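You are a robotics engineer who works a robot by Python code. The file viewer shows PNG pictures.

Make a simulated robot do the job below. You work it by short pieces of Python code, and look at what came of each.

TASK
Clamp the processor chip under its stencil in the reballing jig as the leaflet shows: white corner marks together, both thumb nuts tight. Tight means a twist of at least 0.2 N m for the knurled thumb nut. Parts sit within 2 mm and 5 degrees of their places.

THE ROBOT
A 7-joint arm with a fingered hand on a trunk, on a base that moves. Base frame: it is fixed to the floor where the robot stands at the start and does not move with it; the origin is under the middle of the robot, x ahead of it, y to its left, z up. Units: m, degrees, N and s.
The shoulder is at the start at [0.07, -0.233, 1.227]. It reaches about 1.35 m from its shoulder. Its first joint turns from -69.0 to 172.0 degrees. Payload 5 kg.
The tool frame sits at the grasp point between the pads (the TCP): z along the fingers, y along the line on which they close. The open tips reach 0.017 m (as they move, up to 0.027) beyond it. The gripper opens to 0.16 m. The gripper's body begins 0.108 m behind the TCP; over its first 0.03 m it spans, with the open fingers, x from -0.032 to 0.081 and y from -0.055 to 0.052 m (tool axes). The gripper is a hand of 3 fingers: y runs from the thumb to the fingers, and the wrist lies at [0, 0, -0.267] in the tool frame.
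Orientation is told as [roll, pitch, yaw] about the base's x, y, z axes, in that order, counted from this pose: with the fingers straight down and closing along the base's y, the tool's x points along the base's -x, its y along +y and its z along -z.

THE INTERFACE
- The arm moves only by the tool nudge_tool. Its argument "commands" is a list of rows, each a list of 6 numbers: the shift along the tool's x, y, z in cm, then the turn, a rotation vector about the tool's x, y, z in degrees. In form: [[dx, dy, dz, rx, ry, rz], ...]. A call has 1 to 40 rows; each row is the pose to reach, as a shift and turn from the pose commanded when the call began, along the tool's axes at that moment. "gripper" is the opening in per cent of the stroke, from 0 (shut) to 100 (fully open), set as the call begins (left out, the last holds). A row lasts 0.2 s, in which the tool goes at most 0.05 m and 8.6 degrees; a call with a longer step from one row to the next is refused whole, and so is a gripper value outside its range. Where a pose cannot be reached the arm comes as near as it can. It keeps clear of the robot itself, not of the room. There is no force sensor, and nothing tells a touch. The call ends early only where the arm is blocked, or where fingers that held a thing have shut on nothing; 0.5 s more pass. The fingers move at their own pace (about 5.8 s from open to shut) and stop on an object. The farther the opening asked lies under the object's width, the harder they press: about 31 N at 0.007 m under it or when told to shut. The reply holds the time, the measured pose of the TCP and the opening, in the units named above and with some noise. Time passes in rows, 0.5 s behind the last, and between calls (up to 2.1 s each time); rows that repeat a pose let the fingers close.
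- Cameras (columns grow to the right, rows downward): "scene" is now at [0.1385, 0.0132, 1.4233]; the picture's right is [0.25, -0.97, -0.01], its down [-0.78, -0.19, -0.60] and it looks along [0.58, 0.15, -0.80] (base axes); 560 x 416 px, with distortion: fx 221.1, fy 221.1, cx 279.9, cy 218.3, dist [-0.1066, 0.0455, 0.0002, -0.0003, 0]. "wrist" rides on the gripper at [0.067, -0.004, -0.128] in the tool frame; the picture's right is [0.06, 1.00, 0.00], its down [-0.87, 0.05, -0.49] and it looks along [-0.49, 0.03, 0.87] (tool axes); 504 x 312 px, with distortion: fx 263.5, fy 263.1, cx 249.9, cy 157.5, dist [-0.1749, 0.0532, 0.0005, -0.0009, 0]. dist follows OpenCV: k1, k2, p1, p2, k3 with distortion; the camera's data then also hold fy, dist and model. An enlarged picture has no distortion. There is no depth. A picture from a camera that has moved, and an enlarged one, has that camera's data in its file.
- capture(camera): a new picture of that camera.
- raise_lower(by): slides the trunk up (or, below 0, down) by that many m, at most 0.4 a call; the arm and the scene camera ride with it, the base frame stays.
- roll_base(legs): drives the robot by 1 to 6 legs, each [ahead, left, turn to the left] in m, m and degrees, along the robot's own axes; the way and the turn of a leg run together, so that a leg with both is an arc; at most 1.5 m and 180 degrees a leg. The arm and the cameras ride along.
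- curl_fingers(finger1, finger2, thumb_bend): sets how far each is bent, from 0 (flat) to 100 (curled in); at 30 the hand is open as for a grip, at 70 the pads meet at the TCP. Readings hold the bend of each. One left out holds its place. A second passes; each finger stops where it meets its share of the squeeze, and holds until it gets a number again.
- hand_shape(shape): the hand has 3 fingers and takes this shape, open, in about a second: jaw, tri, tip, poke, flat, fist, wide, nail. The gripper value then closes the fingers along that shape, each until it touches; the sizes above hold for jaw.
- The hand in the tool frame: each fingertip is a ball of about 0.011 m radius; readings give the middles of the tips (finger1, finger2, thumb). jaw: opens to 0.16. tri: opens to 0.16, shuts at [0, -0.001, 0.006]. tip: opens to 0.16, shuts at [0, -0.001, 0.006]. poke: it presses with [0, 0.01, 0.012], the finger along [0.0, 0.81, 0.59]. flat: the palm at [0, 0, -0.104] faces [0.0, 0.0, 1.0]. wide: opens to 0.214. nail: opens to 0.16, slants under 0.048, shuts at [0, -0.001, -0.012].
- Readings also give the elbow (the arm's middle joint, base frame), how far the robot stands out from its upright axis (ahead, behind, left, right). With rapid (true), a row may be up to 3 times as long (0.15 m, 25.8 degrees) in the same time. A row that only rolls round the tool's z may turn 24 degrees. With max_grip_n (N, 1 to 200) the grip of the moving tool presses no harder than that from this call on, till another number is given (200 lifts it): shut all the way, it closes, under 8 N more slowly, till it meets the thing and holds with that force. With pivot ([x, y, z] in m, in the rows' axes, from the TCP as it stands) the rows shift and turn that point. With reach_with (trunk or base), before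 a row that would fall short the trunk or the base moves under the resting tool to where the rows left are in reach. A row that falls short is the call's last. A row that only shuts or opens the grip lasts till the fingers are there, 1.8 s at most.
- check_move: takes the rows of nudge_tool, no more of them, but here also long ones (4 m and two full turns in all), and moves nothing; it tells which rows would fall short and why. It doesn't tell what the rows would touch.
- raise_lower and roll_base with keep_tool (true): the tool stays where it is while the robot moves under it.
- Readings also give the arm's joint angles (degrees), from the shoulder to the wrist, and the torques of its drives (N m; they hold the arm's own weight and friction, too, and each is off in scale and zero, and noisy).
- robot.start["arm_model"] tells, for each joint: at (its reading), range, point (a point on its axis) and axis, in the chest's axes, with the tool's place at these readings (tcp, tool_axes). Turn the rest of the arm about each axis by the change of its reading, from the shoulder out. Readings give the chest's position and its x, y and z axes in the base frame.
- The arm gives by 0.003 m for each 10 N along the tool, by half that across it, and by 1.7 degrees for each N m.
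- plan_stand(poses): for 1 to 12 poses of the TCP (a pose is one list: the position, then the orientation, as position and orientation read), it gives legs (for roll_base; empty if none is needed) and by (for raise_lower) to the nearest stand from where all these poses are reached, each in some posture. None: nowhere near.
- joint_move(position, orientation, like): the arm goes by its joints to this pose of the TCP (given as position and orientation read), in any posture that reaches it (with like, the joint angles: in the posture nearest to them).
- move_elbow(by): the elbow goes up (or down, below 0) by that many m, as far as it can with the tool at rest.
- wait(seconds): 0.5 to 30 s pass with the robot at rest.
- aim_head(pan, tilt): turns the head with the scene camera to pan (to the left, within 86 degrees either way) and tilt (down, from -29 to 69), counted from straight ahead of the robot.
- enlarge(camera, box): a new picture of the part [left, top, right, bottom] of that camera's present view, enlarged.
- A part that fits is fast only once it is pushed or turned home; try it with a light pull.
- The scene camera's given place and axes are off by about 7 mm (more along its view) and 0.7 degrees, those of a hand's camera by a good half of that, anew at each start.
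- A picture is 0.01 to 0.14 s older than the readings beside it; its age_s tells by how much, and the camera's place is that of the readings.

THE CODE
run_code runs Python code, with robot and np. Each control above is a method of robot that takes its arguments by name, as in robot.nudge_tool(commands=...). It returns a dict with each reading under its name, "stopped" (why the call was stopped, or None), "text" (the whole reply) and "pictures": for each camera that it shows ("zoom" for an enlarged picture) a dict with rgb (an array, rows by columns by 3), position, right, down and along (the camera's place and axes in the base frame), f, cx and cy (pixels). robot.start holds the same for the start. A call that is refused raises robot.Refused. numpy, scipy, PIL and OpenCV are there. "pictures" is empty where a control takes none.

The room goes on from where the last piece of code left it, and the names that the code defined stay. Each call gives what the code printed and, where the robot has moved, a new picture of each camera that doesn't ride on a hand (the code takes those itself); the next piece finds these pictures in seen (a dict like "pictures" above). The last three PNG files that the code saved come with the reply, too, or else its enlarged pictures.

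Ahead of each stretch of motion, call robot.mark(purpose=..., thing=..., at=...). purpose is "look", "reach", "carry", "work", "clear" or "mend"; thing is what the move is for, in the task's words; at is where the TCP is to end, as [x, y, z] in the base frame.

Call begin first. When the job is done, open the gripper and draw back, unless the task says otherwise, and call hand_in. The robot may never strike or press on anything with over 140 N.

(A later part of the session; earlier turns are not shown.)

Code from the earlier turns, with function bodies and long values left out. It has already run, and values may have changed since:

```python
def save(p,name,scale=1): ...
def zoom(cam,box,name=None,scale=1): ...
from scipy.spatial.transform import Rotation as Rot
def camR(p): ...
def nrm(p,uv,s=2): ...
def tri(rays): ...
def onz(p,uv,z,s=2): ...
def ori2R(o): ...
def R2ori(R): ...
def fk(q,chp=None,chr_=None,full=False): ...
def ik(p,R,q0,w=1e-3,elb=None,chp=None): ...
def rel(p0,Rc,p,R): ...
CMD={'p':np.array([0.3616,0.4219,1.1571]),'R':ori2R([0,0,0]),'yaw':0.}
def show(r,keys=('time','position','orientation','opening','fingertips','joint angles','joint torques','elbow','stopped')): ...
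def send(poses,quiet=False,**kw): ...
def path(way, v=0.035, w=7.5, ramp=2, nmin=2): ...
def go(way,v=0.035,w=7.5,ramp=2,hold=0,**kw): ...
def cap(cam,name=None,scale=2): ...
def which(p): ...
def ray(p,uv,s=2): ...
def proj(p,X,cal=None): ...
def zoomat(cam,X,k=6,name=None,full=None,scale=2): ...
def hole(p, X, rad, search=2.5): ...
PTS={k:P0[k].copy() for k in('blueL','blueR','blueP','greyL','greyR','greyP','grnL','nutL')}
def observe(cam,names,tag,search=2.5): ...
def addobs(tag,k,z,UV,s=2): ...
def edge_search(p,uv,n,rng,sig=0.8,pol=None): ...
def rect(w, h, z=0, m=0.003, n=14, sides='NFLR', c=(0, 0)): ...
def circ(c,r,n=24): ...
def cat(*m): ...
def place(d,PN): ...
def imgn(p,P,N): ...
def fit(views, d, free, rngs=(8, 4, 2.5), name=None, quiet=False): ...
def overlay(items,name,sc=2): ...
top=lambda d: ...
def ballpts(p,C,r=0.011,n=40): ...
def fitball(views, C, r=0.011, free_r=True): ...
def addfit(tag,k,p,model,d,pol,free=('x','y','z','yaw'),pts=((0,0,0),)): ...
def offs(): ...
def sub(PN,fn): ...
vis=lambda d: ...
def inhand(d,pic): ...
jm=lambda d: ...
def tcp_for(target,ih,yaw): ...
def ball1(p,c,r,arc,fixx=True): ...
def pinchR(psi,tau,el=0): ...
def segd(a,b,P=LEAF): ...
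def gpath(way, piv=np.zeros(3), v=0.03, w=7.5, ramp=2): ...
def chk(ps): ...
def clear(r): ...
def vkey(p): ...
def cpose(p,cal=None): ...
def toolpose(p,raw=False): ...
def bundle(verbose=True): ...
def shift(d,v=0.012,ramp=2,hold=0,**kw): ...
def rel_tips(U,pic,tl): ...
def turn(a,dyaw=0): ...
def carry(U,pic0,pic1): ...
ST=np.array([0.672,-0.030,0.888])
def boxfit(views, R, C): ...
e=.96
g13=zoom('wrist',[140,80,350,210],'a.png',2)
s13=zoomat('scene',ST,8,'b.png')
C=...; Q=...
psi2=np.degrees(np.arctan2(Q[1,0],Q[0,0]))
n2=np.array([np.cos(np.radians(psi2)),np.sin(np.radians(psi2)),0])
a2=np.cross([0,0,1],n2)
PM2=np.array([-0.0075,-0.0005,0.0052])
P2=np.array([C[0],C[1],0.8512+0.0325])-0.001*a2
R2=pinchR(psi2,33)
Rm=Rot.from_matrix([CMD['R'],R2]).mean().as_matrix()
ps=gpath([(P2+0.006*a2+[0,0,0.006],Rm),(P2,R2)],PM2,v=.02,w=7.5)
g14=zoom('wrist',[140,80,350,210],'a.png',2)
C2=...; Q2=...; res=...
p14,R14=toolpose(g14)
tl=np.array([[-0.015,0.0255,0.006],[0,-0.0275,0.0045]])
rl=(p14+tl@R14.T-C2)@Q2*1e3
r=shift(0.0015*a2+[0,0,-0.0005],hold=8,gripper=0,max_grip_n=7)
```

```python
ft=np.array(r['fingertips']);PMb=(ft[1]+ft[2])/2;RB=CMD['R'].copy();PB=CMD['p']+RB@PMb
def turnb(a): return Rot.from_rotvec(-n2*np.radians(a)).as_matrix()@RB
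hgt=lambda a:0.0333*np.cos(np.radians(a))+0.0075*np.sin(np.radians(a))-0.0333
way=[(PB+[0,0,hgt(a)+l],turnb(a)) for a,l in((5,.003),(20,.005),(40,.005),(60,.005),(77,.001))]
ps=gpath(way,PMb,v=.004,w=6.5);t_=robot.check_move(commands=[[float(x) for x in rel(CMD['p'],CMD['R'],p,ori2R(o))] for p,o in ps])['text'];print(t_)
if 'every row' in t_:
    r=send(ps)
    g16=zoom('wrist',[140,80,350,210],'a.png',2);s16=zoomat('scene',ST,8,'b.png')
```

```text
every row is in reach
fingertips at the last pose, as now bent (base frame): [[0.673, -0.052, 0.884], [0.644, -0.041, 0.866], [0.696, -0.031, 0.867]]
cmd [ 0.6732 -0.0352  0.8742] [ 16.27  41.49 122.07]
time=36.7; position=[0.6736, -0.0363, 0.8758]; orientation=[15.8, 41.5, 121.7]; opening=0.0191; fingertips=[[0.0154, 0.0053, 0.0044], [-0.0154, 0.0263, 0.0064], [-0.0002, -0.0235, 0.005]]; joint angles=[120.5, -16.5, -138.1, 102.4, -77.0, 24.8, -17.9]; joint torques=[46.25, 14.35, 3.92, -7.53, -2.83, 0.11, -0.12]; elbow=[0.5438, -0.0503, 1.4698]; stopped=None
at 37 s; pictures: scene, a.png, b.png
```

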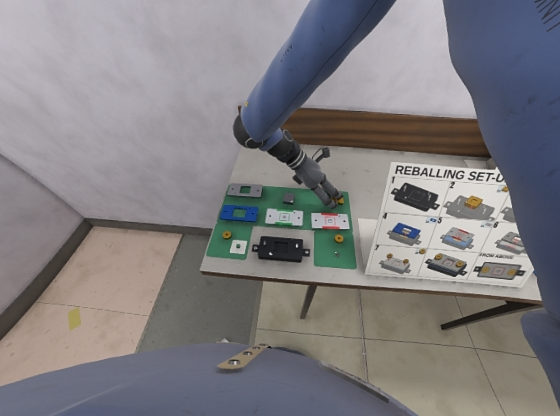

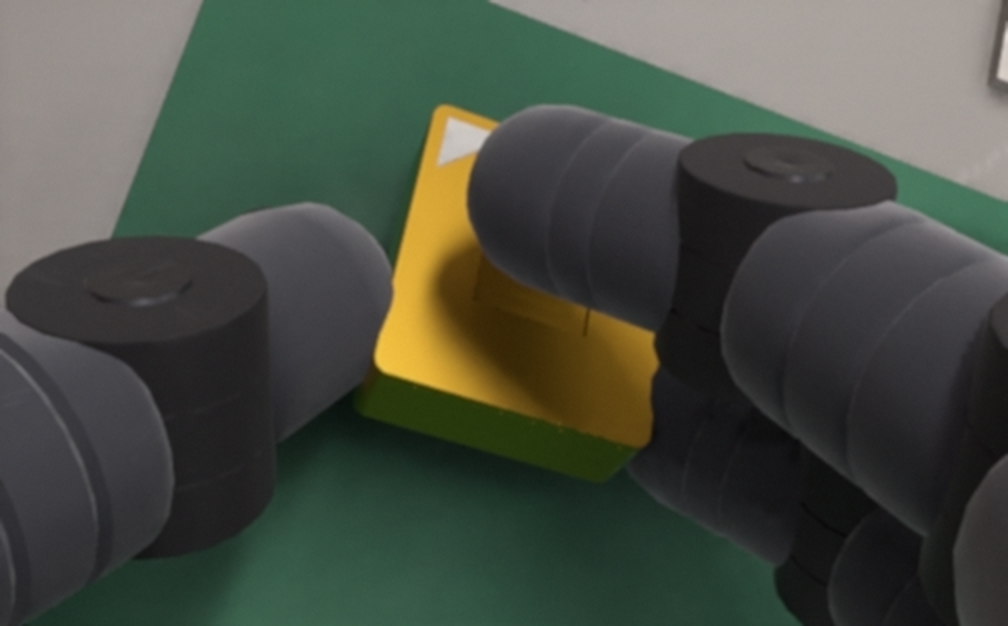

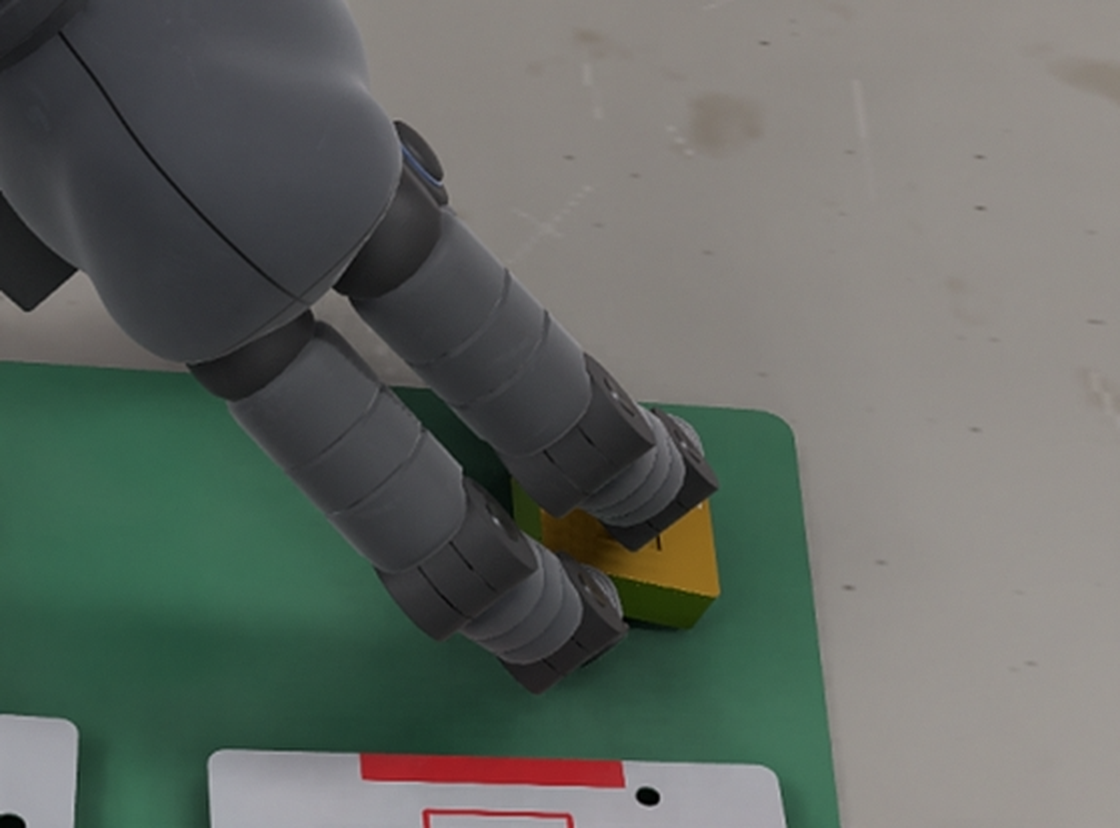

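```python
r=send([ps[-1]],gripper=31)
Cn=PB-0.012*a2;Cn[2]=0.876
Rv=ori2R([0,0,psi2+90]);Rm=Rot.from_matrix([CMD['R'],Rv]).mean().as_matrix()
ps=gpath([((CMD['p']+Cn)/2+[0,0,0.006],Rm),(Cn,Rv)],v=.01)
r=send(ps+[ps[-1]])
g17=zoom('wrist',[140,80,350,210],'a.png',2)
G17=fit([(g17,top,(-1,0,1))],dict(x=Cn[0],y=Cn[1],z=.8632,yaw=psi2,w=.0401,h=.0341),['x','y','z','yaw'],rngs=(24,12,6,2.5))
rel_tips(G17,g17,zip(('f1','f2','th'),np.array(r['fingertips'])));offs()
```

```text
cmd [ 0.6732 -0.0352  0.8742] [ 16.27  41.49 122.07]
time=38.1; position=[0.672, -0.0378, 0.878]; orientation=[15.4, 41.7, 121.3]; opening=0.0554; fingertips=[[0.0143, 0.0352, 0.0061], [-0.015, 0.0346, 0.0061], [-0.0004, -0.0394, 0.0034]]; joint angles=[120.6, -16.5, -138.0, 102.5, -77.1, 24.8, -17.6]; joint torques=[43.47, 14.68, 4.32, -9.83, -0.6, -1.33, -0.25]; elbow=[0.5425, -0.0492, 1.4723]; stopped=None
cmd [ 0.6716 -0.0464  0.876 ] [  0.     0.   100.56]
time=40.4; position=[0.6712, -0.048, 0.8788]; orientation=[-0.2, 0.2, 100.5]; opening=0.0497; fingertips=[[0.0143, 0.0352, 0.0061], [-0.015, 0.0346, 0.0061], [0.0001, -0.0367, 0.0049]]; joint angles=[117.9, 20.0, -125.1, 115.7, -57.5, 12.7, -9.1]; joint torques=[48.65, 1.98, 11.57, -6.74, -0.4, 0.1, -0.15]; elbow=[0.5539, -0.3959, 1.4621]; stopped=None
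{'x': 0.6691, 'y': -0.0454, 'z': 0.8632, 'yaw': 12.9531, 'w': 0.0401, 'h': 0.0341} med res 0.23 n 56
f1 [-34.6 -14.8  19.3]
f2 [-32.8  14.5  19.3]
th [37.8 -3.7 20.8]
actual [ 0.6707 -0.0471  0.8768] [ -0.22   0.03 100.49] cmd-actual mm [ 0.9  0.7 -0.8] 0.07
at 40 s; pictures: scene, a.png
```

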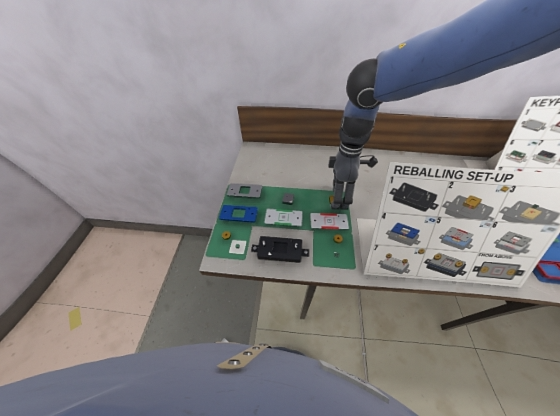

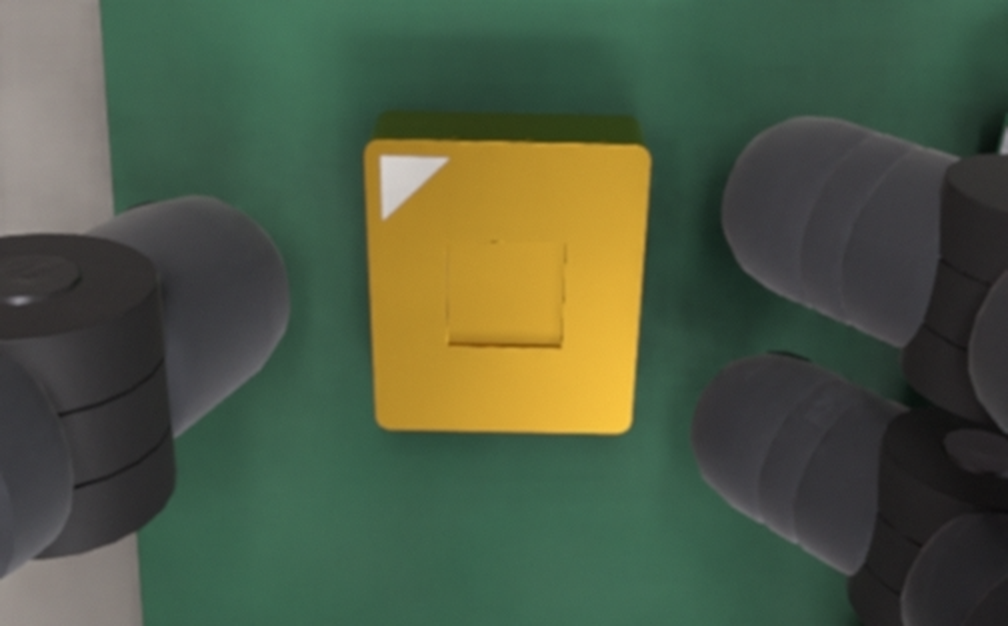

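```python
e_,dy=offs();Y=G17['yaw']+90;Rv=ori2R([0,0,Y])
T=np.array([G17['x'],G17['y'],0])-Rv@[0,0.0003,0]+e_;T[2]=CMD['p'][2]-0.0080
robot.mark(purpose='reach',thing='gold chip insert of the jig',at=[float(x) for x in T])
r=go([(*T,Y+dy)],v=.004,ramp=1,gripper=26)
g18=zoom('wrist',[140,80,350,210])
G18=fit([(g18,top,(-1,0,1))],G17,['x','y','z','yaw'],rngs=(12,6,2.5));rel_tips(G18,g18,zip(('f1','f2','th'),np.array(r['fingertips'])))
def stay(n=1,**kw): return send([(CMD['p'].copy(),[*CMD['rp'],CMD['yaw']])]*n,**kw)
r=stay(1,gripper=0,max_grip_n=6)
g19=zoom('wrist',[140,80,350,210],'a.png',2)
G19=fit([(g19,top,(-1,0,1))],dict(G18,rx=0,ry=0),['x','y','z','yaw','rx','ry'],rngs=(12,6,2.5,1.5));rel_tips(G19,g19,zip(('f1','f2','th'),np.array(r['fingertips'])))
```

```text
actual [ 0.6707 -0.0471  0.8768] [ -0.22   0.03 100.49] cmd-actual mm [ 0.9  0.7 -0.8] 0.07
cmd [ 0.6703 -0.0446  0.868 ] [  0.     0.   103.02]
time=41.7; position=[0.6709, -0.0468, 0.87]; orientation=[0.0, -0.1, 102.9]; opening=0.0421; fingertips=[[0.0148, 0.0308, 0.006], [-0.0149, 0.0312, 0.0061], [-0.0001, -0.0312, 0.0048]]; joint angles=[117.3, 19.7, -125.4, 115.5, -57.0, 12.3, -11.5]; joint torques=[46.86, 1.11, 10.32, -6.74, -0.63, -0.21, -0.06]; elbow=[0.5602, -0.3936, 1.4526]; stopped=None
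{'x': 0.6702, 'y': -0.0453, 'z': 0.864, 'yaw': 12.9185, 'w': 0.0401, 'h': 0.0341} med res 0.03 n 56
f1 [-30.  -14.7  11.3]
f2 [-30.3  15.   11.3]
th [32.   0.1 12.6]
cmd [ 0.6703 -0.0446  0.868 ] [  0.     0.   103.02]
time=43.0; position=[0.6713, -0.0454, 0.8712]; orientation=[-0.3, -0.1, 102.8]; opening=0.0315; fingertips=[[0.0155, 0.025, 0.0057], [-0.0146, 0.025, 0.0061], [0.0003, -0.0271, 0.0046]]; joint angles=[117.3, 19.8, -125.4, 115.6, -56.9, 12.0, -11.4]; joint torques=[46.08, 0.35, 10.54, -5.76, -0.7, 0.67, -0.14]; elbow=[0.5576, -0.3932, 1.4566]; stopped=None
{'x': 0.6712, 'y': -0.0447, 'z': 0.8629, 'yaw': 12.4862, 'w': 0.0401, 'h': 0.0341, 'rx': 0.6406, 'ry': 0.0005} med res 0.01 n 49
f1 [-24.9 -15.9  12.3]
f2 [-25.1  14.2  11.6]
th [27.1 -0.4 13.5]
at 43 s; pictures: scene, a.png
```

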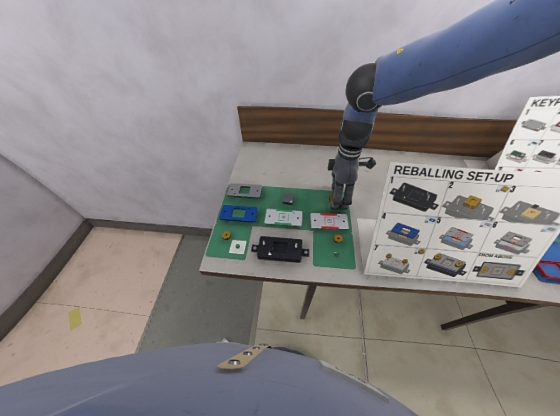

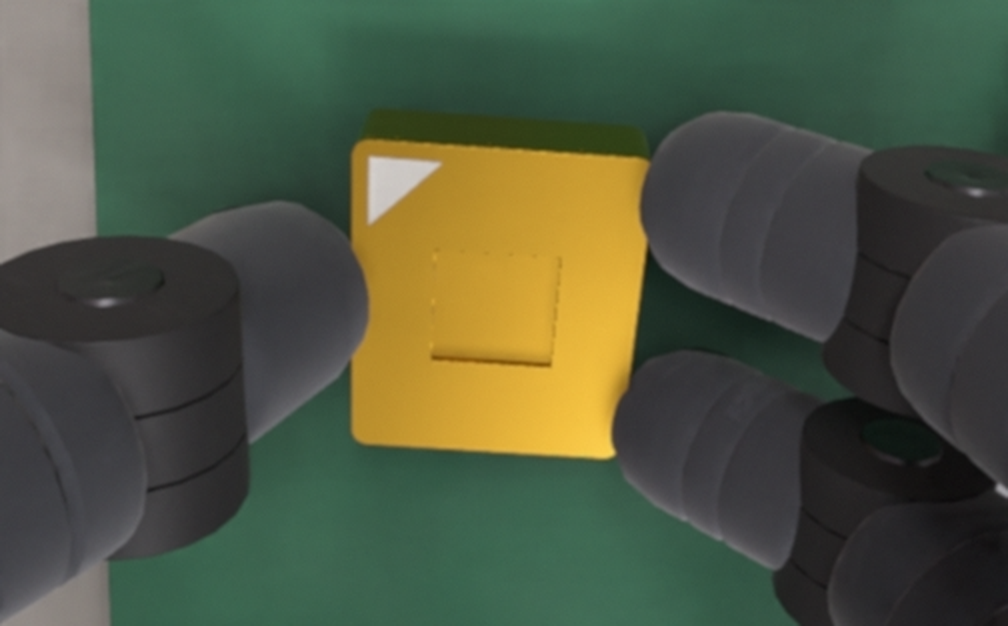

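```python
J=(PTS['studL']+PTS['studR'])/2
robot.mark(purpose='carry',thing='gold chip insert of the jig',at=[float(J[0]),float(J[1]),0.886])
r=shift([0,0,0.011],v=.005,ramp=1)
g20=zoom('wrist',[140,80,350,210],'a.png',2)
G20=fit([(g20,top,(-1,0,1))],carry(G19,g19,g20),['x','y','z','yaw','rx','ry'],rngs=(12,6,2.5,1.5));rel_tips(G20,g20,zip(('f1','f2','th'),np.array(r['fingertips'])));print(inhand(G19,g19),inhand(G20,g20))
r=robot.wait(seconds=1.0);show(r)
g21=zoom('wrist',[140,80,350,210],'b.png',2)
G21=fit([(g21,top,(-1,0,1))],G20,['x','y','z','yaw','rx','ry'],rngs=(12,6,2.5,1.5));rel_tips(G21,g21,zip(('f1','f2','th'),np.array(r['fingertips'])));print(inhand(G21,g21))
```

```text
cmd [ 0.6703 -0.0446  0.879 ] [  0.     0.   103.02]
time=44.3; position=[0.6705, -0.0468, 0.88]; orientation=[-0.1, -0.1, 102.8]; opening=0.0248; fingertips=[[0.0139, 0.0202, 0.0056], [-0.0154, 0.0201, 0.0052], [0.0008, -0.0202, 0.004]]; joint angles=[117.9, 20.0, -124.9, 115.7, -57.5, 13.0, -11.4]; joint torques=[48.34, 0.58, 11.84, -7.36, -0.46, 0.01, -0.14]; elbow=[0.5574, -0.3975, 1.4601]; stopped=None
{'x': 0.6737, 'y': -0.0499, 'z': 0.8806, 'yaw': 23.708, 'w': 0.0401, 'h': 0.0341, 'rx': 8.3643, 'ry': 32.2267} med res 0.07 n 26
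f1 [-15.9  -7.5  -5.5]
f2 [-11.4  21.5  -6.3]
th [18.9  1.2 17.4]
(array([-0.0003, -0.    ,  0.006 ]), np.float64(-90.37760257302847)) (array([ 0.0048, -0.0017, -0.0015]), np.float64(-79.1767311577415))
time=45.5; position=[0.6702, -0.0469, 0.8797]; orientation=[0.0, -0.1, 102.8]; opening=0.0105; fingertips=[[0.0155, 0.0157, 0.0067], [-0.0152, 0.0167, 0.0068], [-0.0001, -0.0176, 0.0046]]; joint angles=[118.0, 20.0, -124.9, 115.6, -57.5, 13.1, -11.4]; joint torques=[46.94, 1.39, 11.13, -6.67, -0.37, -0.27, -0.13]; elbow=[0.5574, -0.3975, 1.4601]; stopped=None
{'x': 0.6739, 'y': -0.0523, 'z': 0.89, 'yaw': 28.9624, 'w': 0.0401, 'h': 0.0341, 'rx': 2.6576, 'ry': 41.3784} med res 0.1 n 25
f1 [ -2.8  -2.7 -13.4]
f2 [ 2.9 27.3 -9.8]
th [23.1  4.2 11.9]
(array([ 0.0088, -0.0021, -0.0106]), np.float64(-73.84173718786775))
at 46 s; pictures: scene, a.png, b.png
```

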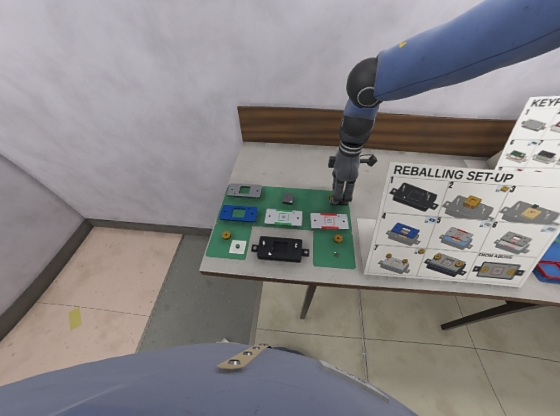

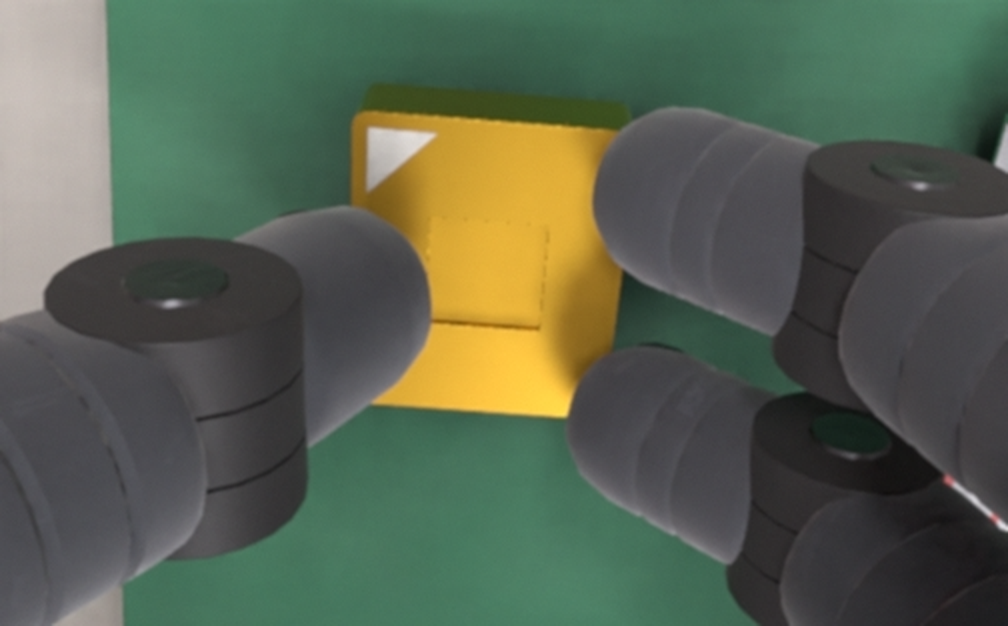

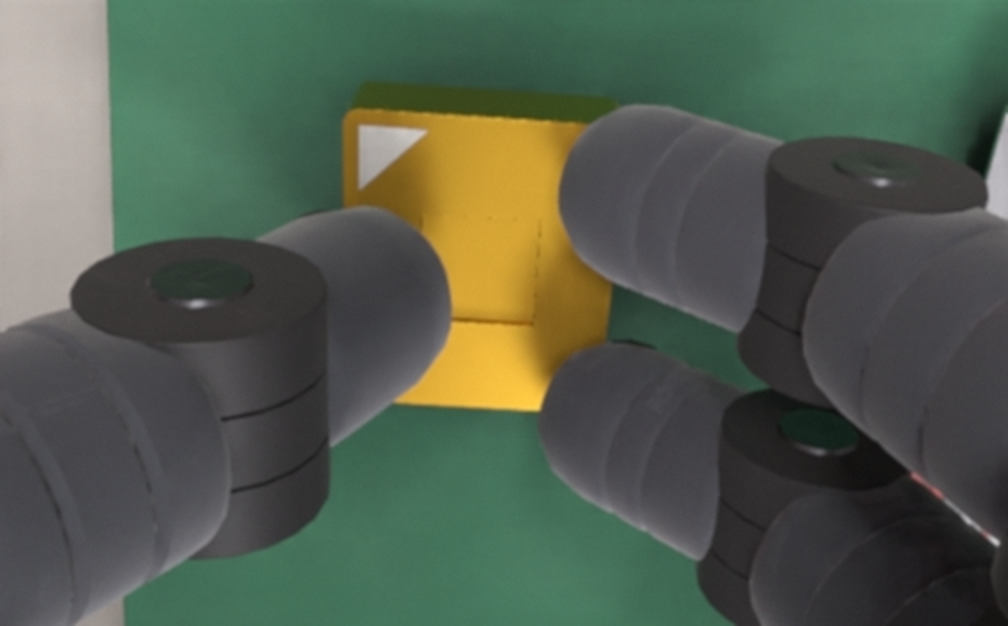

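```python
robot.mark(purpose='mend',thing='gold chip insert of the jig',at=[float(x) for x in T])
r=stay(1,gripper=26,max_grip_n=8)
g22=zoom('wrist',[140,80,350,210])
G22=fit([(g22,top,(-1,0,1))],G18,['x','y','z','yaw'],rngs=(16,8,2.5));rel_tips(G22,g22,zip(('f1','f2','th'),np.array(r['fingertips'])))
e_,dy=offs();Y=G22['yaw']+90;Rv=ori2R([0,0,Y])
T=np.array([G22['x'],G22['y'],0])+e_;T[2]=0.8685
r=go([(*T,Y+dy)],v=.005,ramp=1)
def watch(G,name=None,free=('x','y','z','yaw','rx','ry')):
    g=zoom('wrist',[140,80,350,210],name,2)
    m=lambda d:sub(rect(d['w'],d['h'],n=30),lambda q:(abs(q[1])>.0195 and q[0]*SG>-.012) or (q[0]*SG>.017 and (q[1]*SG<-.010 or q[1]*SG>.012)) or (q[0]*SG<-.017 and -.004<q[1]*SG<.007))
    D=fit([(g,m,(-1,0,1))],dict(dict(rx=0,ry=0),**G),list(free),rngs=(12,6,2.5));print('   in hand',inhand(D,g));return D,g
SG=1
G23,g23=watch(G22)
r=stay(1,gripper=0);G24,g24=watch(G23,'a.png')
r=robot.wait(seconds=1.5);show(r);G25,g25=watch(G24,'b.png')
```

```text
cmd [ 0.6703 -0.0446  0.879 ] [  0.     0.   103.02]
time=46.5; position=[0.6698, -0.0453, 0.8802]; orientation=[-0.1, -0.1, 102.8]; opening=0.042; fingertips=[[0.0148, 0.0311, 0.0052], [-0.0149, 0.0313, 0.0071], [0.0007, -0.0336, 0.0047]]; joint angles=[117.9, 20.0, -124.9, 115.7, -57.5, 12.9, -11.4]; joint torques=[48.62, 0.65, 12.06, -7.42, -0.5, -0.06, -0.09]; elbow=[0.5574, -0.3975, 1.4601]; stopped=None
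{'x': 0.6721, 'y': -0.0462, 'z': 0.8639, 'yaw': 12.6421, 'w': 0.0401, 'h': 0.0341} med res 0.2 n 56
f1 [-33.2 -14.6  21.5]
f2 [-33.4  15.1  19.7]
th [31.5 -0.4 22.1]
actual [ 0.67   -0.0464  0.8787] [ -0.04  -0.23 102.75] cmd-actual mm [0.3 1.8 0.3] 0.27
cmd [ 0.6724 -0.0444  0.8685] [  0.     0.   102.91]
time=47.6; position=[0.672, -0.0452, 0.8707]; orientation=[0.0, -0.1, 102.8]; opening=0.0428; fingertips=[[0.0148, 0.0311, 0.0052], [-0.0149, 0.0313, 0.0058], [0.0007, -0.0336, 0.0047]]; joint angles=[117.1, 19.8, -125.2, 115.1, -57.3, 12.4, -11.7]; joint torques=[47.42, 0.53, 11.02, -6.97, -0.49, -0.26, -0.09]; elbow=[0.5597, -0.3925, 1.4533]; stopped=None
{'rx': 0.4668, 'ry': -0.0489, 'x': 0.6732, 'y': -0.0456, 'z': 0.8644, 'yaw': 12.8035, 'w': 0.0401, 'h': 0.0341} med res 0.0 n 74
   in hand (array([-0.0001,  0.0001,  0.006 ]), np.float64(-90.08940319173844))
cmd [ 0.6724 -0.0444  0.8685] [  0.     0.   102.91]
time=49.2; position=[0.6721, -0.0451, 0.8704]; orientation=[0.1, -0.2, 102.9]; opening=0.0317; fingertips=[[0.0146, 0.0253, 0.006], [-0.0146, 0.0241, 0.006], [0.0003, -0.028, 0.0043]]; joint angles=[117.1, 19.8, -125.2, 115.0, -57.2, 12.6, -11.9]; joint torques=[48.4, 0.54, 10.97, -6.51, -0.4, -0.41, -0.03]; elbow=[0.5615, -0.3929, 1.4524]; stopped=None
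{'rx': 0.0948, 'ry': 0.218, 'x': 0.6731, 'y': -0.0459, 'z': 0.8641, 'yaw': 12.0049, 'w': 0.0401, 'h': 0.0341} med res 0.01 n 74
   in hand (array([ 0.0002, -0.0003,  0.0056]), np.float64(-90.82778060632265))
time=50.7; position=[0.6721, -0.0451, 0.8706]; orientation=[-0.1, -0.1, 102.9]; opening=0.0315; fingertips=[[0.0146, 0.0253, 0.006], [-0.0146, 0.0241, 0.006], [0.0009, -0.0273, 0.0044]]; joint angles=[117.1, 19.8, -125.2, 115.2, -57.2, 12.3, -11.7]; joint torques=[48.22, 0.91, 11.08, -7.02, -0.46, -0.31, -0.12]; elbow=[0.5623, -0.3937, 1.4528]; stopped=None
{'rx': -0.06, 'ry': 0.6332, 'x': 0.6721, 'y': -0.0457, 'z': 0.8642, 'yaw': 12.2225, 'w': 0.0401, 'h': 0.0341} med res 0.01 n 74
   in hand (array([ 0.0002, -0.0003,  0.0058]), np.float64(-90.62345767005941))
at 51 s; pictures: scene, a.png, b.png
```

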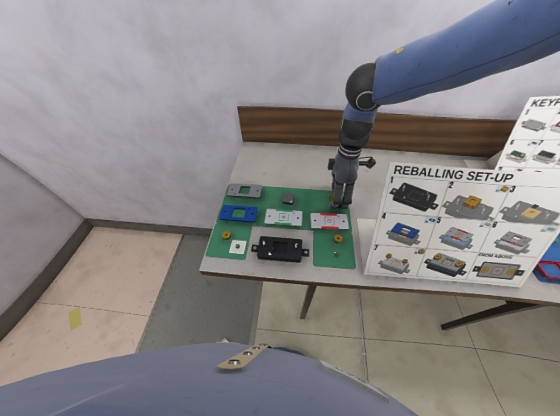

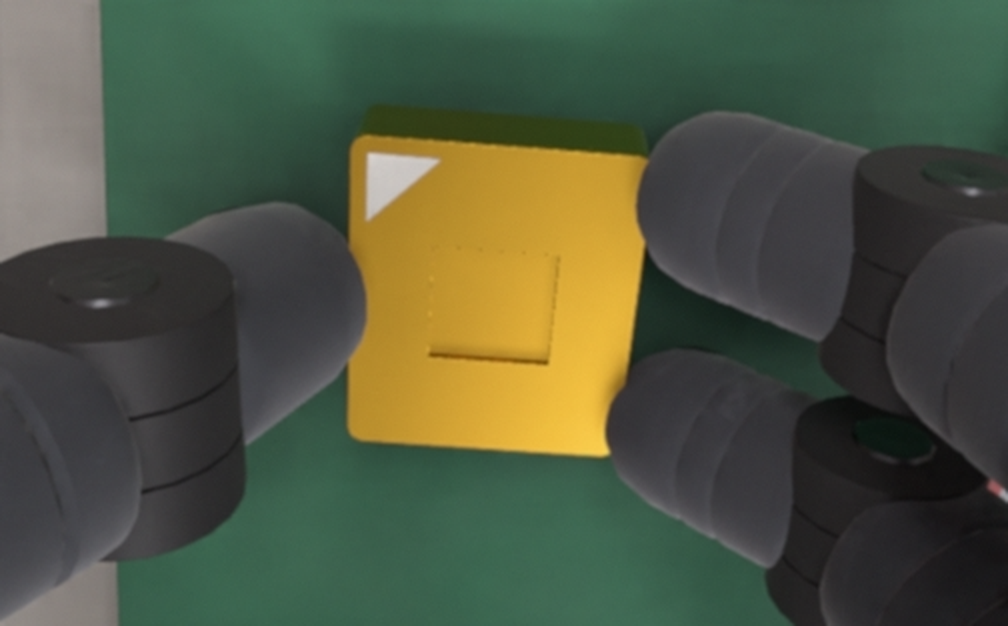

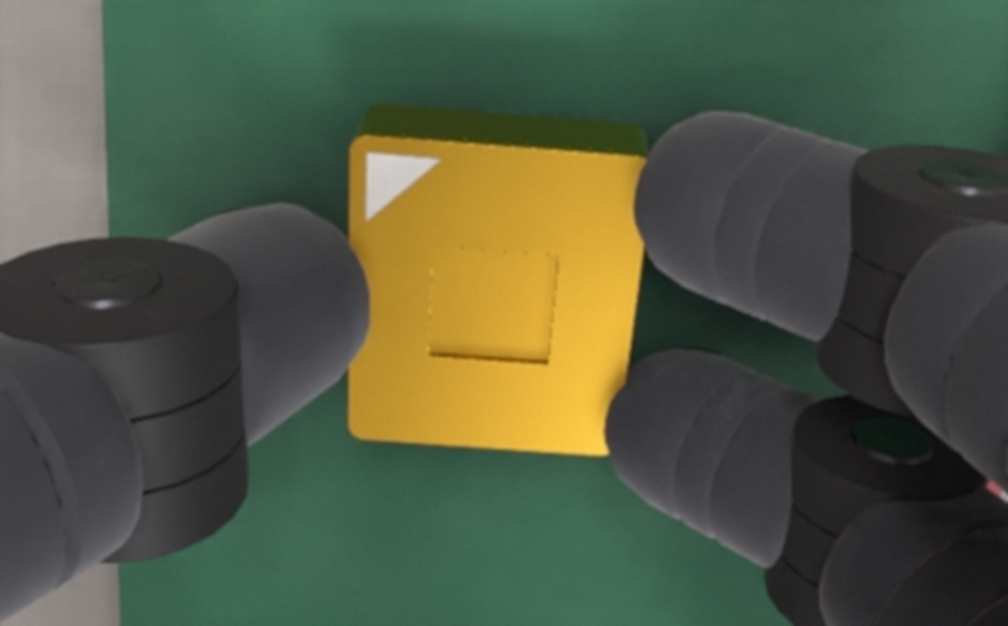

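```python
r=shift([0,0,0.004],v=.0015,ramp=1)
G26,g26=watch(dict(G25,z=G25['z']+.003),'a.png');offs()
```

```text
cmd [ 0.6724 -0.0444  0.8725] [  0.     0.   102.91]
time=52.0; position=[0.6719, -0.0459, 0.8756]; orientation=[-0.1, -0.1, 102.9]; opening=0.0295; fingertips=[[0.0153, 0.0226, 0.0053], [-0.0144, 0.0219, 0.0051], [0.0, -0.0247, 0.0027]]; joint angles=[117.7, 19.6, -125.6, 115.3, -56.8, 12.7, -11.6]; joint torques=[47.62, 0.9, 10.84, -6.74, -0.69, -0.14, -0.13]; elbow=[0.557, -0.3919, 1.46]; stopped=None
{'rx': 0.5976, 'ry': 10.53, 'x': 0.6736, 'y': -0.0444, 'z': 0.8663, 'yaw': 11.8469, 'w': 0.0401, 'h': 0.0341} med res 0.04 n 71
   in hand (array([ 0.0002, -0.002 ,  0.0082]), np.float64(-90.89507527609588))
actual [ 0.6716 -0.0446  0.8745] [ -0.07  -0.26 102.74] cmd-actual mm [ 0.7  0.2 -2. ] 0.17
at 52 s; pictures: scene, a.png
```

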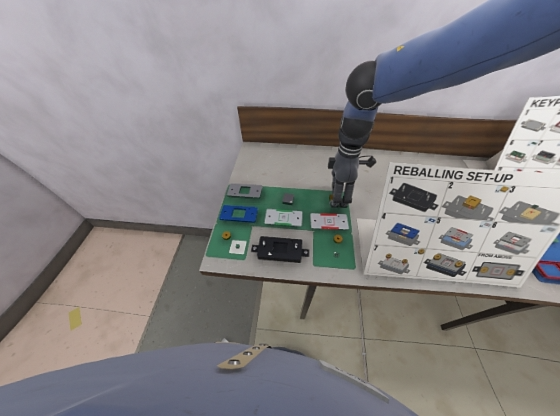

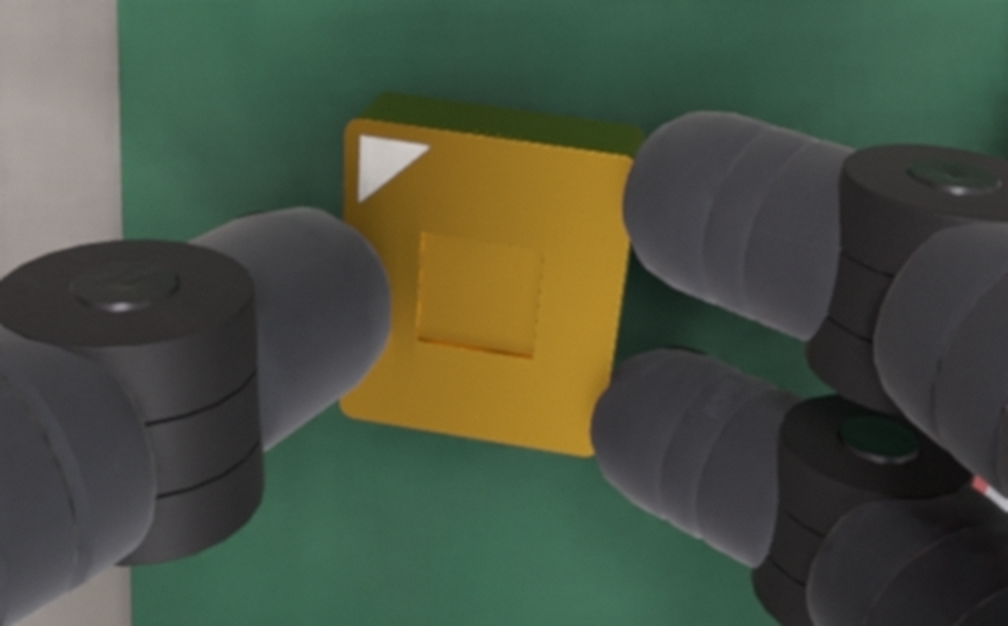

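```python
r=shift([0,0,-0.002],v=.002,ramp=0,gripper=27)
r=shift([0,0,0.030],v=.015,ramp=1,gripper=40)
r=robot.hand_shape(shape='nail');show(r)
r=shift([0,0,-0.012],v=.0008,ramp=0,gripper=26,max_grip_n=200)
g27=zoomat('wrist',[.672,-.045,.863],3,'a.png')
G27=fit([(g27,top,(-1,0,1))],G22,['x','y','z','yaw'],rngs=(20,10,5,2.5));rel_tips(G27,g27,zip(('f1','f2','th'),np.array(r['fingertips'])));offs()
```

```text
cmd [ 0.6724 -0.0444  0.8705] [  0.     0.   102.91]
time=53.4; position=[0.6732, -0.0459, 0.8728]; orientation=[-0.1, -0.1, 102.9]; opening=0.0435; fingertips=[[0.0152, 0.0312, 0.006], [-0.0148, 0.0318, 0.0059], [0.0002, -0.0336, 0.0051]]; joint angles=[117.5, 19.6, -125.7, 115.2, -56.8, 12.5, -11.6]; joint torques=[48.69, 0.64, 11.62, -7.02, -0.44, 0.03, -0.14]; elbow=[0.5575, -0.3952, 1.456]; stopped=None
cmd [ 0.6724 -0.0444  0.9005] [  0.     0.   102.91]
time=54.8; position=[0.6732, -0.0465, 0.903]; orientation=[-0.1, -0.1, 102.9]; opening=0.0635; fingertips=[[0.0156, 0.0427, 0.006], [-0.0152, 0.0423, 0.0061], [0.0, -0.0435, 0.005]]; joint angles=[119.5, 20.3, -124.3, 115.6, -58.1, 14.8, -11.6]; joint torques=[48.3, -0.01, 11.93, -7.86, -0.57, -0.01, -0.19]; elbow=[0.5467, -0.399, 1.4746]; stopped=None
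time=55.7; position=[0.6731, -0.0465, 0.903]; orientation=[-0.1, -0.1, 102.9]; opening=0.1592; fingertips=[[0.0154, 0.0881, 0.0069], [-0.0154, 0.0891, 0.007], [0.0004, -0.0892, 0.0061]]; joint angles=[119.5, 20.3, -124.3, 115.6, -58.1, 14.8, -11.6]; joint torques=[48.14, 0.53, 11.88, -7.26, -0.44, 0.03, -0.08]; elbow=[0.5469, -0.3984, 1.4722]; stopped=None
cmd [ 0.6724 -0.0444  0.8885] [  0.     0.   102.91]
time=61.5; position=[0.6722, -0.0461, 0.8905]; orientation=[-0.1, -0.1, 102.9]; opening=0.0386; fingertips=[[0.0148, 0.0307, -0.0124], [-0.0152, 0.0305, -0.0123], [0.0001, -0.032, -0.0141]]; joint angles=[118.6, 20.1, -124.5, 115.5, -57.9, 13.8, -11.6]; joint torques=[48.9, 1.24, 12.27, -7.33, -0.44, -0.03, -0.1]; elbow=[0.553, -0.3988, 1.4666]; stopped=None
{'x': 0.6724, 'y': -0.0446, 'z': 0.8631, 'yaw': 11.4251, 'w': 0.0401, 'h': 0.0341} med res 0.22 n 56
f1 [-30.8 -15.7  50. ]
f2 [-31.4  14.3  50. ]
th [31.5  0.5 51.8]
actual [ 0.672  -0.0449  0.8888] [ -0.11  -0.19 102.8 ] cmd-actual mm [ 0.4  0.4 -0.3] 0.11
at 62 s; pictures: scene, a.png
```

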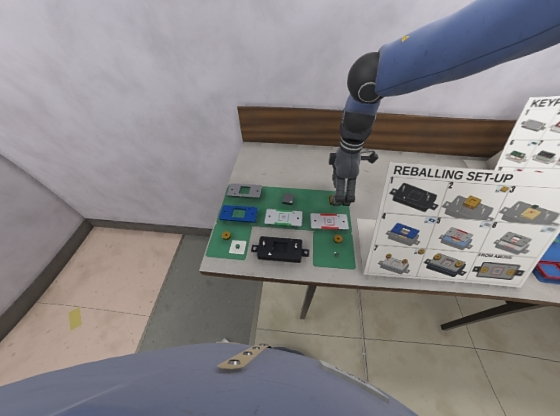

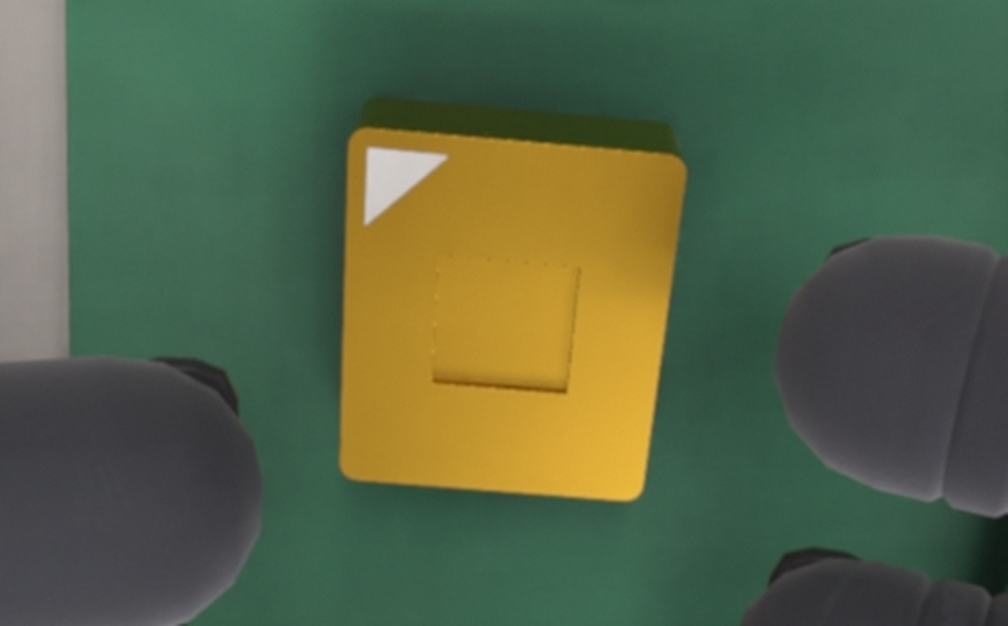

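```python
e_,dy=offs();Y=G27['yaw']+90+dy;Rv=ori2R([0,0,Y])@Rot.from_euler('x',-0.8,degrees=True).as_matrix()
T=np.array([G27['x'],G27['y'],0])+e_;T[2]=CMD['p'][2]-0.0420
ps=gpath([(T+[0,0,.02],Rv),(T,Rv)],v=.01,ramp=3);r=send(ps)
G28,g28=watch(G27,'a.png');rel_tips(G28,g28,zip(('f1','f2','th'),np.array(r['fingertips'])));offs()
r=stay(8,gripper=0,max_grip_n=5);G29,g29=watch(G28,'b.png');rel_tips(G29,g29,zip(('f1','f2','th'),np.array(r['fingertips'])));offs()
```

```text
actual [ 0.672  -0.0449  0.8888] [ -0.11  -0.19 102.8 ] cmd-actual mm [ 0.4  0.4 -0.3] 0.11
cmd [ 0.6728 -0.0442  0.8465] [  0.8    0.   101.54]
time=63.6; position=[0.6724, -0.0458, 0.8497]; orientation=[0.7, -0.1, 101.8]; opening=0.0406; fingertips=[[0.0148, 0.0307, -0.0124], [-0.0154, 0.0328, -0.0121], [0.0001, -0.032, -0.0141]]; joint angles=[115.5, 19.2, -126.0, 114.1, -56.6, 11.8, -11.3]; joint torques=[45.86, -0.02, 10.0, -6.84, -0.35, -0.82, -0.15]; elbow=[0.5669, -0.3858, 1.4388]; stopped=None
{'rx': 0.5211, 'ry': 0.0378, 'x': 0.6719, 'y': -0.0451, 'z': 0.8637, 'yaw': 11.5597, 'w': 0.0401, 'h': 0.0341} med res 0.0 n 74
   in hand (array([ 0.0002,  0.0004, -0.0142]), np.float64(-90.31361512510593))
f1 [-30.2 -14.7  10.6]
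f2 [-32.5  15.5  10.2]
th [32.4  0.3 11.6]
actual [ 0.6721 -0.0447  0.8495] [  0.66  -0.29 101.87] cmd-actual mm [ 0.7  0.5 -3. ] -0.33
cmd [ 0.6728 -0.0442  0.8465] [  0.8    0.   101.54]
time=65.9; position=[0.6744, -0.0461, 0.8517]; orientation=[0.5, -0.1, 101.8]; opening=0.032; fingertips=[[0.0151, 0.0263, -0.012], [-0.0143, 0.0257, -0.0124], [0.0, -0.0281, -0.0142]]; joint angles=[115.5, 19.3, -126.0, 114.2, -56.6, 11.6, -11.2]; joint torques=[45.59, 1.02, 9.79, -5.35, -0.48, -0.1, -0.12]; elbow=[0.5654, -0.3885, 1.4406]; stopped=None
{'rx': 0.3564, 'ry': 0.2032, 'x': 0.6741, 'y': -0.0445, 'z': 0.863, 'yaw': 11.7003, 'w': 0.0401, 'h': 0.0341} med res 0.01 n 74
   in hand (array([ 0.0003,  0.0001, -0.0145]), np.float64(-90.06235653061674))
f1 [-26.2 -14.8   9.6]
f2 [-25.6  14.6  10. ]
th [28.2  0.3 11.5]
actual [ 0.6741 -0.0441  0.8484] [  0.51  -0.34 101.76] cmd-actual mm [-1.2 -0.1 -1.9] -0.22
at 66 s; pictures: scene, a.png, b.png
```

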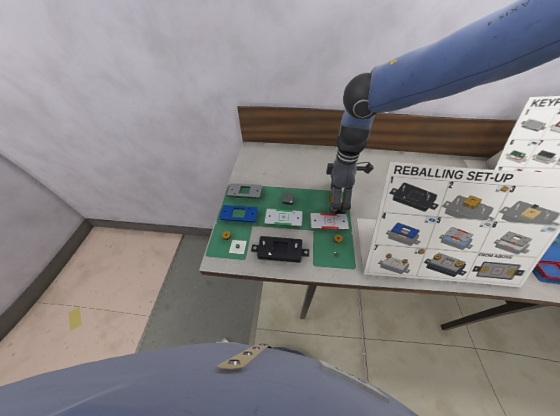

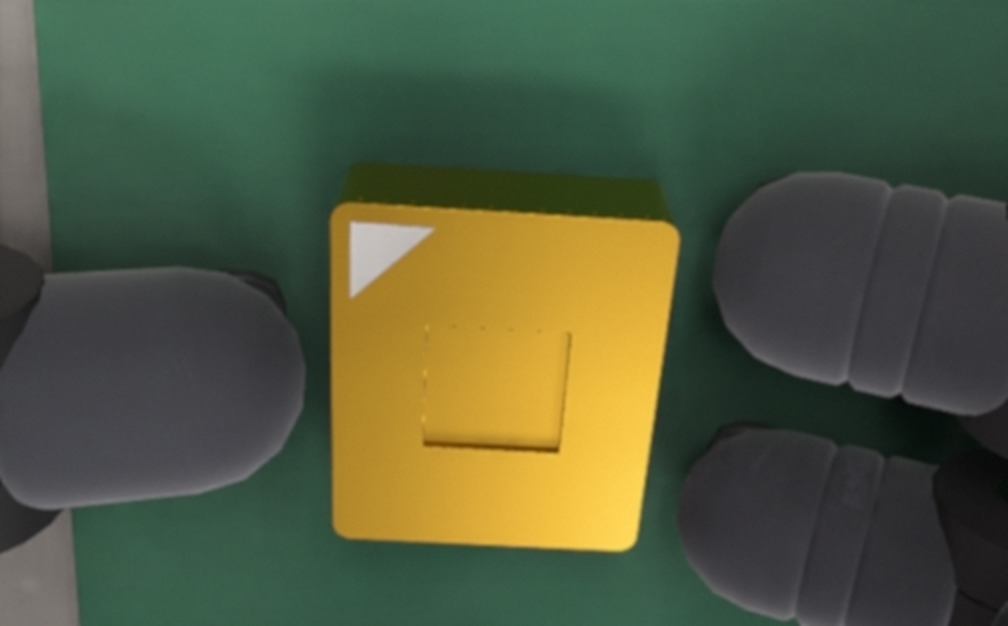

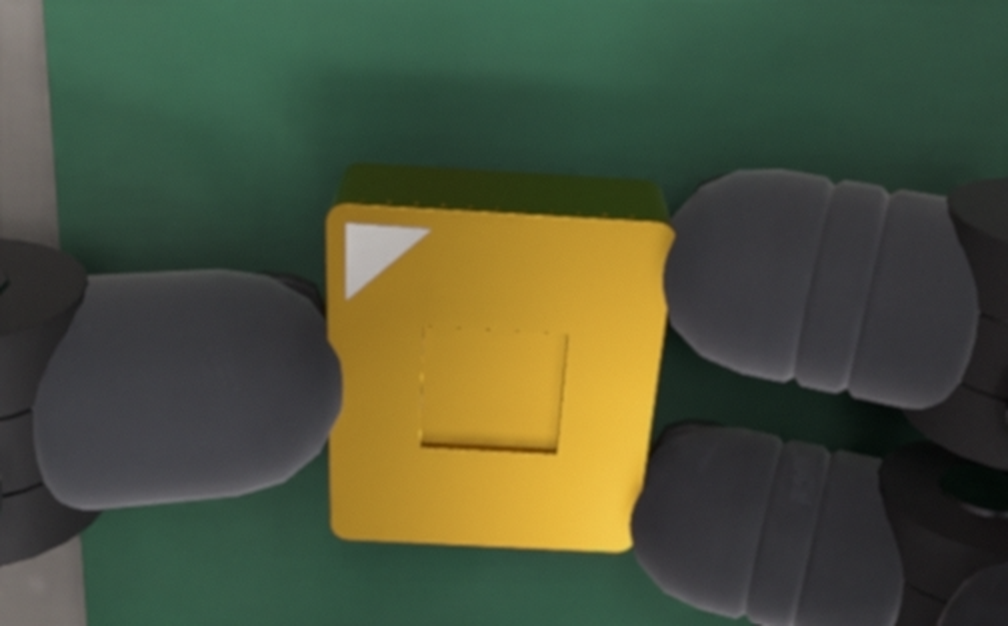

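```python
robot.mark(purpose='carry',thing='gold chip insert of the jig',at=[float(J[0]),float(J[1]),0.868])
r=shift([0,0,0.008],v=.004,ramp=1)
G30,g30=watch(dict(G29,z=G29['z']+.006),'a.png');rel_tips(G30,g30,zip(('f1','f2','th'),np.array(r['fingertips'])));offs()
```

```text
cmd [ 0.6728 -0.0442  0.8545] [  0.8    0.   101.54]
time=67.0; position=[0.6734, -0.0446, 0.8554]; orientation=[0.6, -0.1, 101.8]; opening=0.031; fingertips=[[0.0145, 0.0247, -0.0122], [-0.0147, 0.0253, -0.012], [0.0002, -0.0282, -0.0119]]; joint angles=[115.8, 19.4, -125.7, 114.4, -56.9, 12.0, -11.1]; joint torques=[50.32, 1.39, 12.33, -6.32, -0.5, -0.08, -0.13]; elbow=[0.5639, -0.3923, 1.4433]; stopped=None
{'rx': 0.1474, 'ry': 1.2348, 'x': 0.6739, 'y': -0.0453, 'z': 0.8683, 'yaw': 11.7638, 'w': 0.0401, 'h': 0.0341} med res 0.0 n 74
   in hand (array([ 0.0003,  0.0001, -0.0137]), np.float64(-90.0380526839978))
f1 [-24.6 -14.2  10.2]
f2 [-25.2  15.   10. ]
th [28.3  0.1 10.5]
actual [ 0.6737 -0.045   0.8546] [  0.58  -0.15 101.8 ] cmd-actual mm [-0.9  0.8 -0.1] -0.26
at 67 s; pictures: scene, a.png
```

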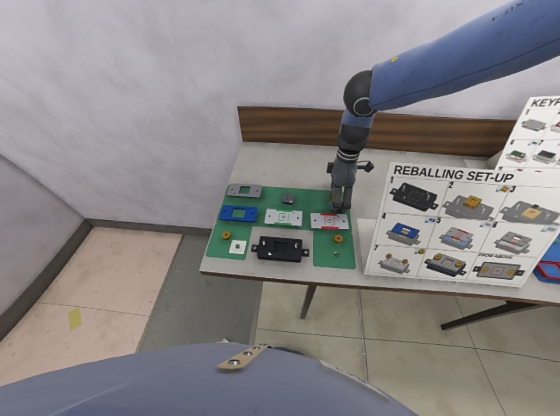

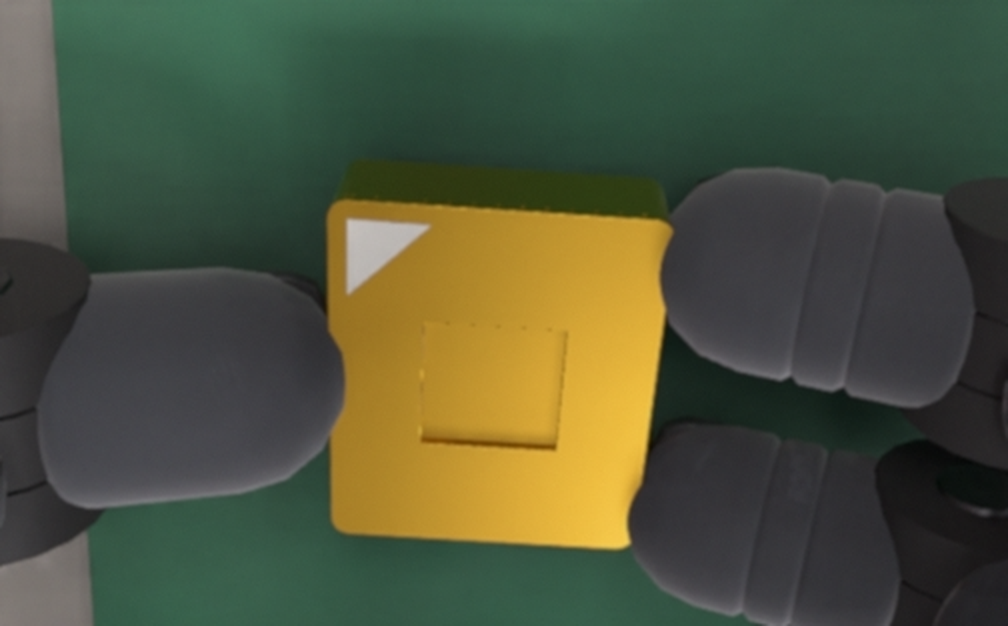

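```python
def go(way,v=0.035,w=7.5,ramp=2,hold=0,rp=(0,0),**kw):
    ps=path(way,v,w,ramp);r0=np.array(CMD['rp']);n=len(ps)
    ps=[(p,[*(r0+(np.array(rp)-r0)*(i+1)/n),o[2]]) for i,(p,o) in enumerate(ps)];ps+=[ps[-1]]*hold
    for i in range(0,len(ps),40):
        r=send(ps[i:i+40],**kw)
        if r['stopped']:break
    return r
def track(G,g,name=None):
    global SG
    w=cap('wrist');D=carry(G,g,w);SG=1 if abs((R2ori(toolpose(w)[1])[2]-90-D['yaw']+180)%360-180)<90 else -1
    return watch(D,name)
r=go([(0.668,-0.005,0.865,135)],v=.012,w=6,rp=(0.3,0))
G31,g31=track(G30,g30,'a.png');rel_tips(G31,g31,zip(('f1','f2','th'),np.array(r['fingertips'])))
```

```text
cmd [ 0.668 -0.005  0.865] [  0.3   0.  135. ]
time=69.1; position=[0.6684, -0.0058, 0.8662]; orientation=[0.1, 0.3, 134.9]; opening=0.031; fingertips=[[0.0145, 0.0247, -0.0122], [-0.0147, 0.0253, -0.012], [0.0002, -0.0282, -0.0119]]; joint angles=[118.6, 14.3, -127.2, 114.1, -53.5, 13.6, -39.8]; joint torques=[49.62, 3.22, 11.66, -7.22, -0.48, -0.19, -0.03]; elbow=[0.565, -0.3421, 1.4681]; stopped=None
{'rx': -0.1457, 'ry': 0.6005, 'x': 0.6673, 'y': -0.0063, 'z': 0.8784, 'yaw': 44.9398, 'w': 0.0401, 'h': 0.0341} med res 0.02 n 74
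   in hand (array([ 0.0002,  0.    , -0.0137]), np.float64(-90.07070520626914))
f1 [-24.6 -14.3  10.3]
f2 [-25.3  14.9  10.1]
th [28.3  0.1 10.5]
at 69 s; pictures: scene, a.png
```

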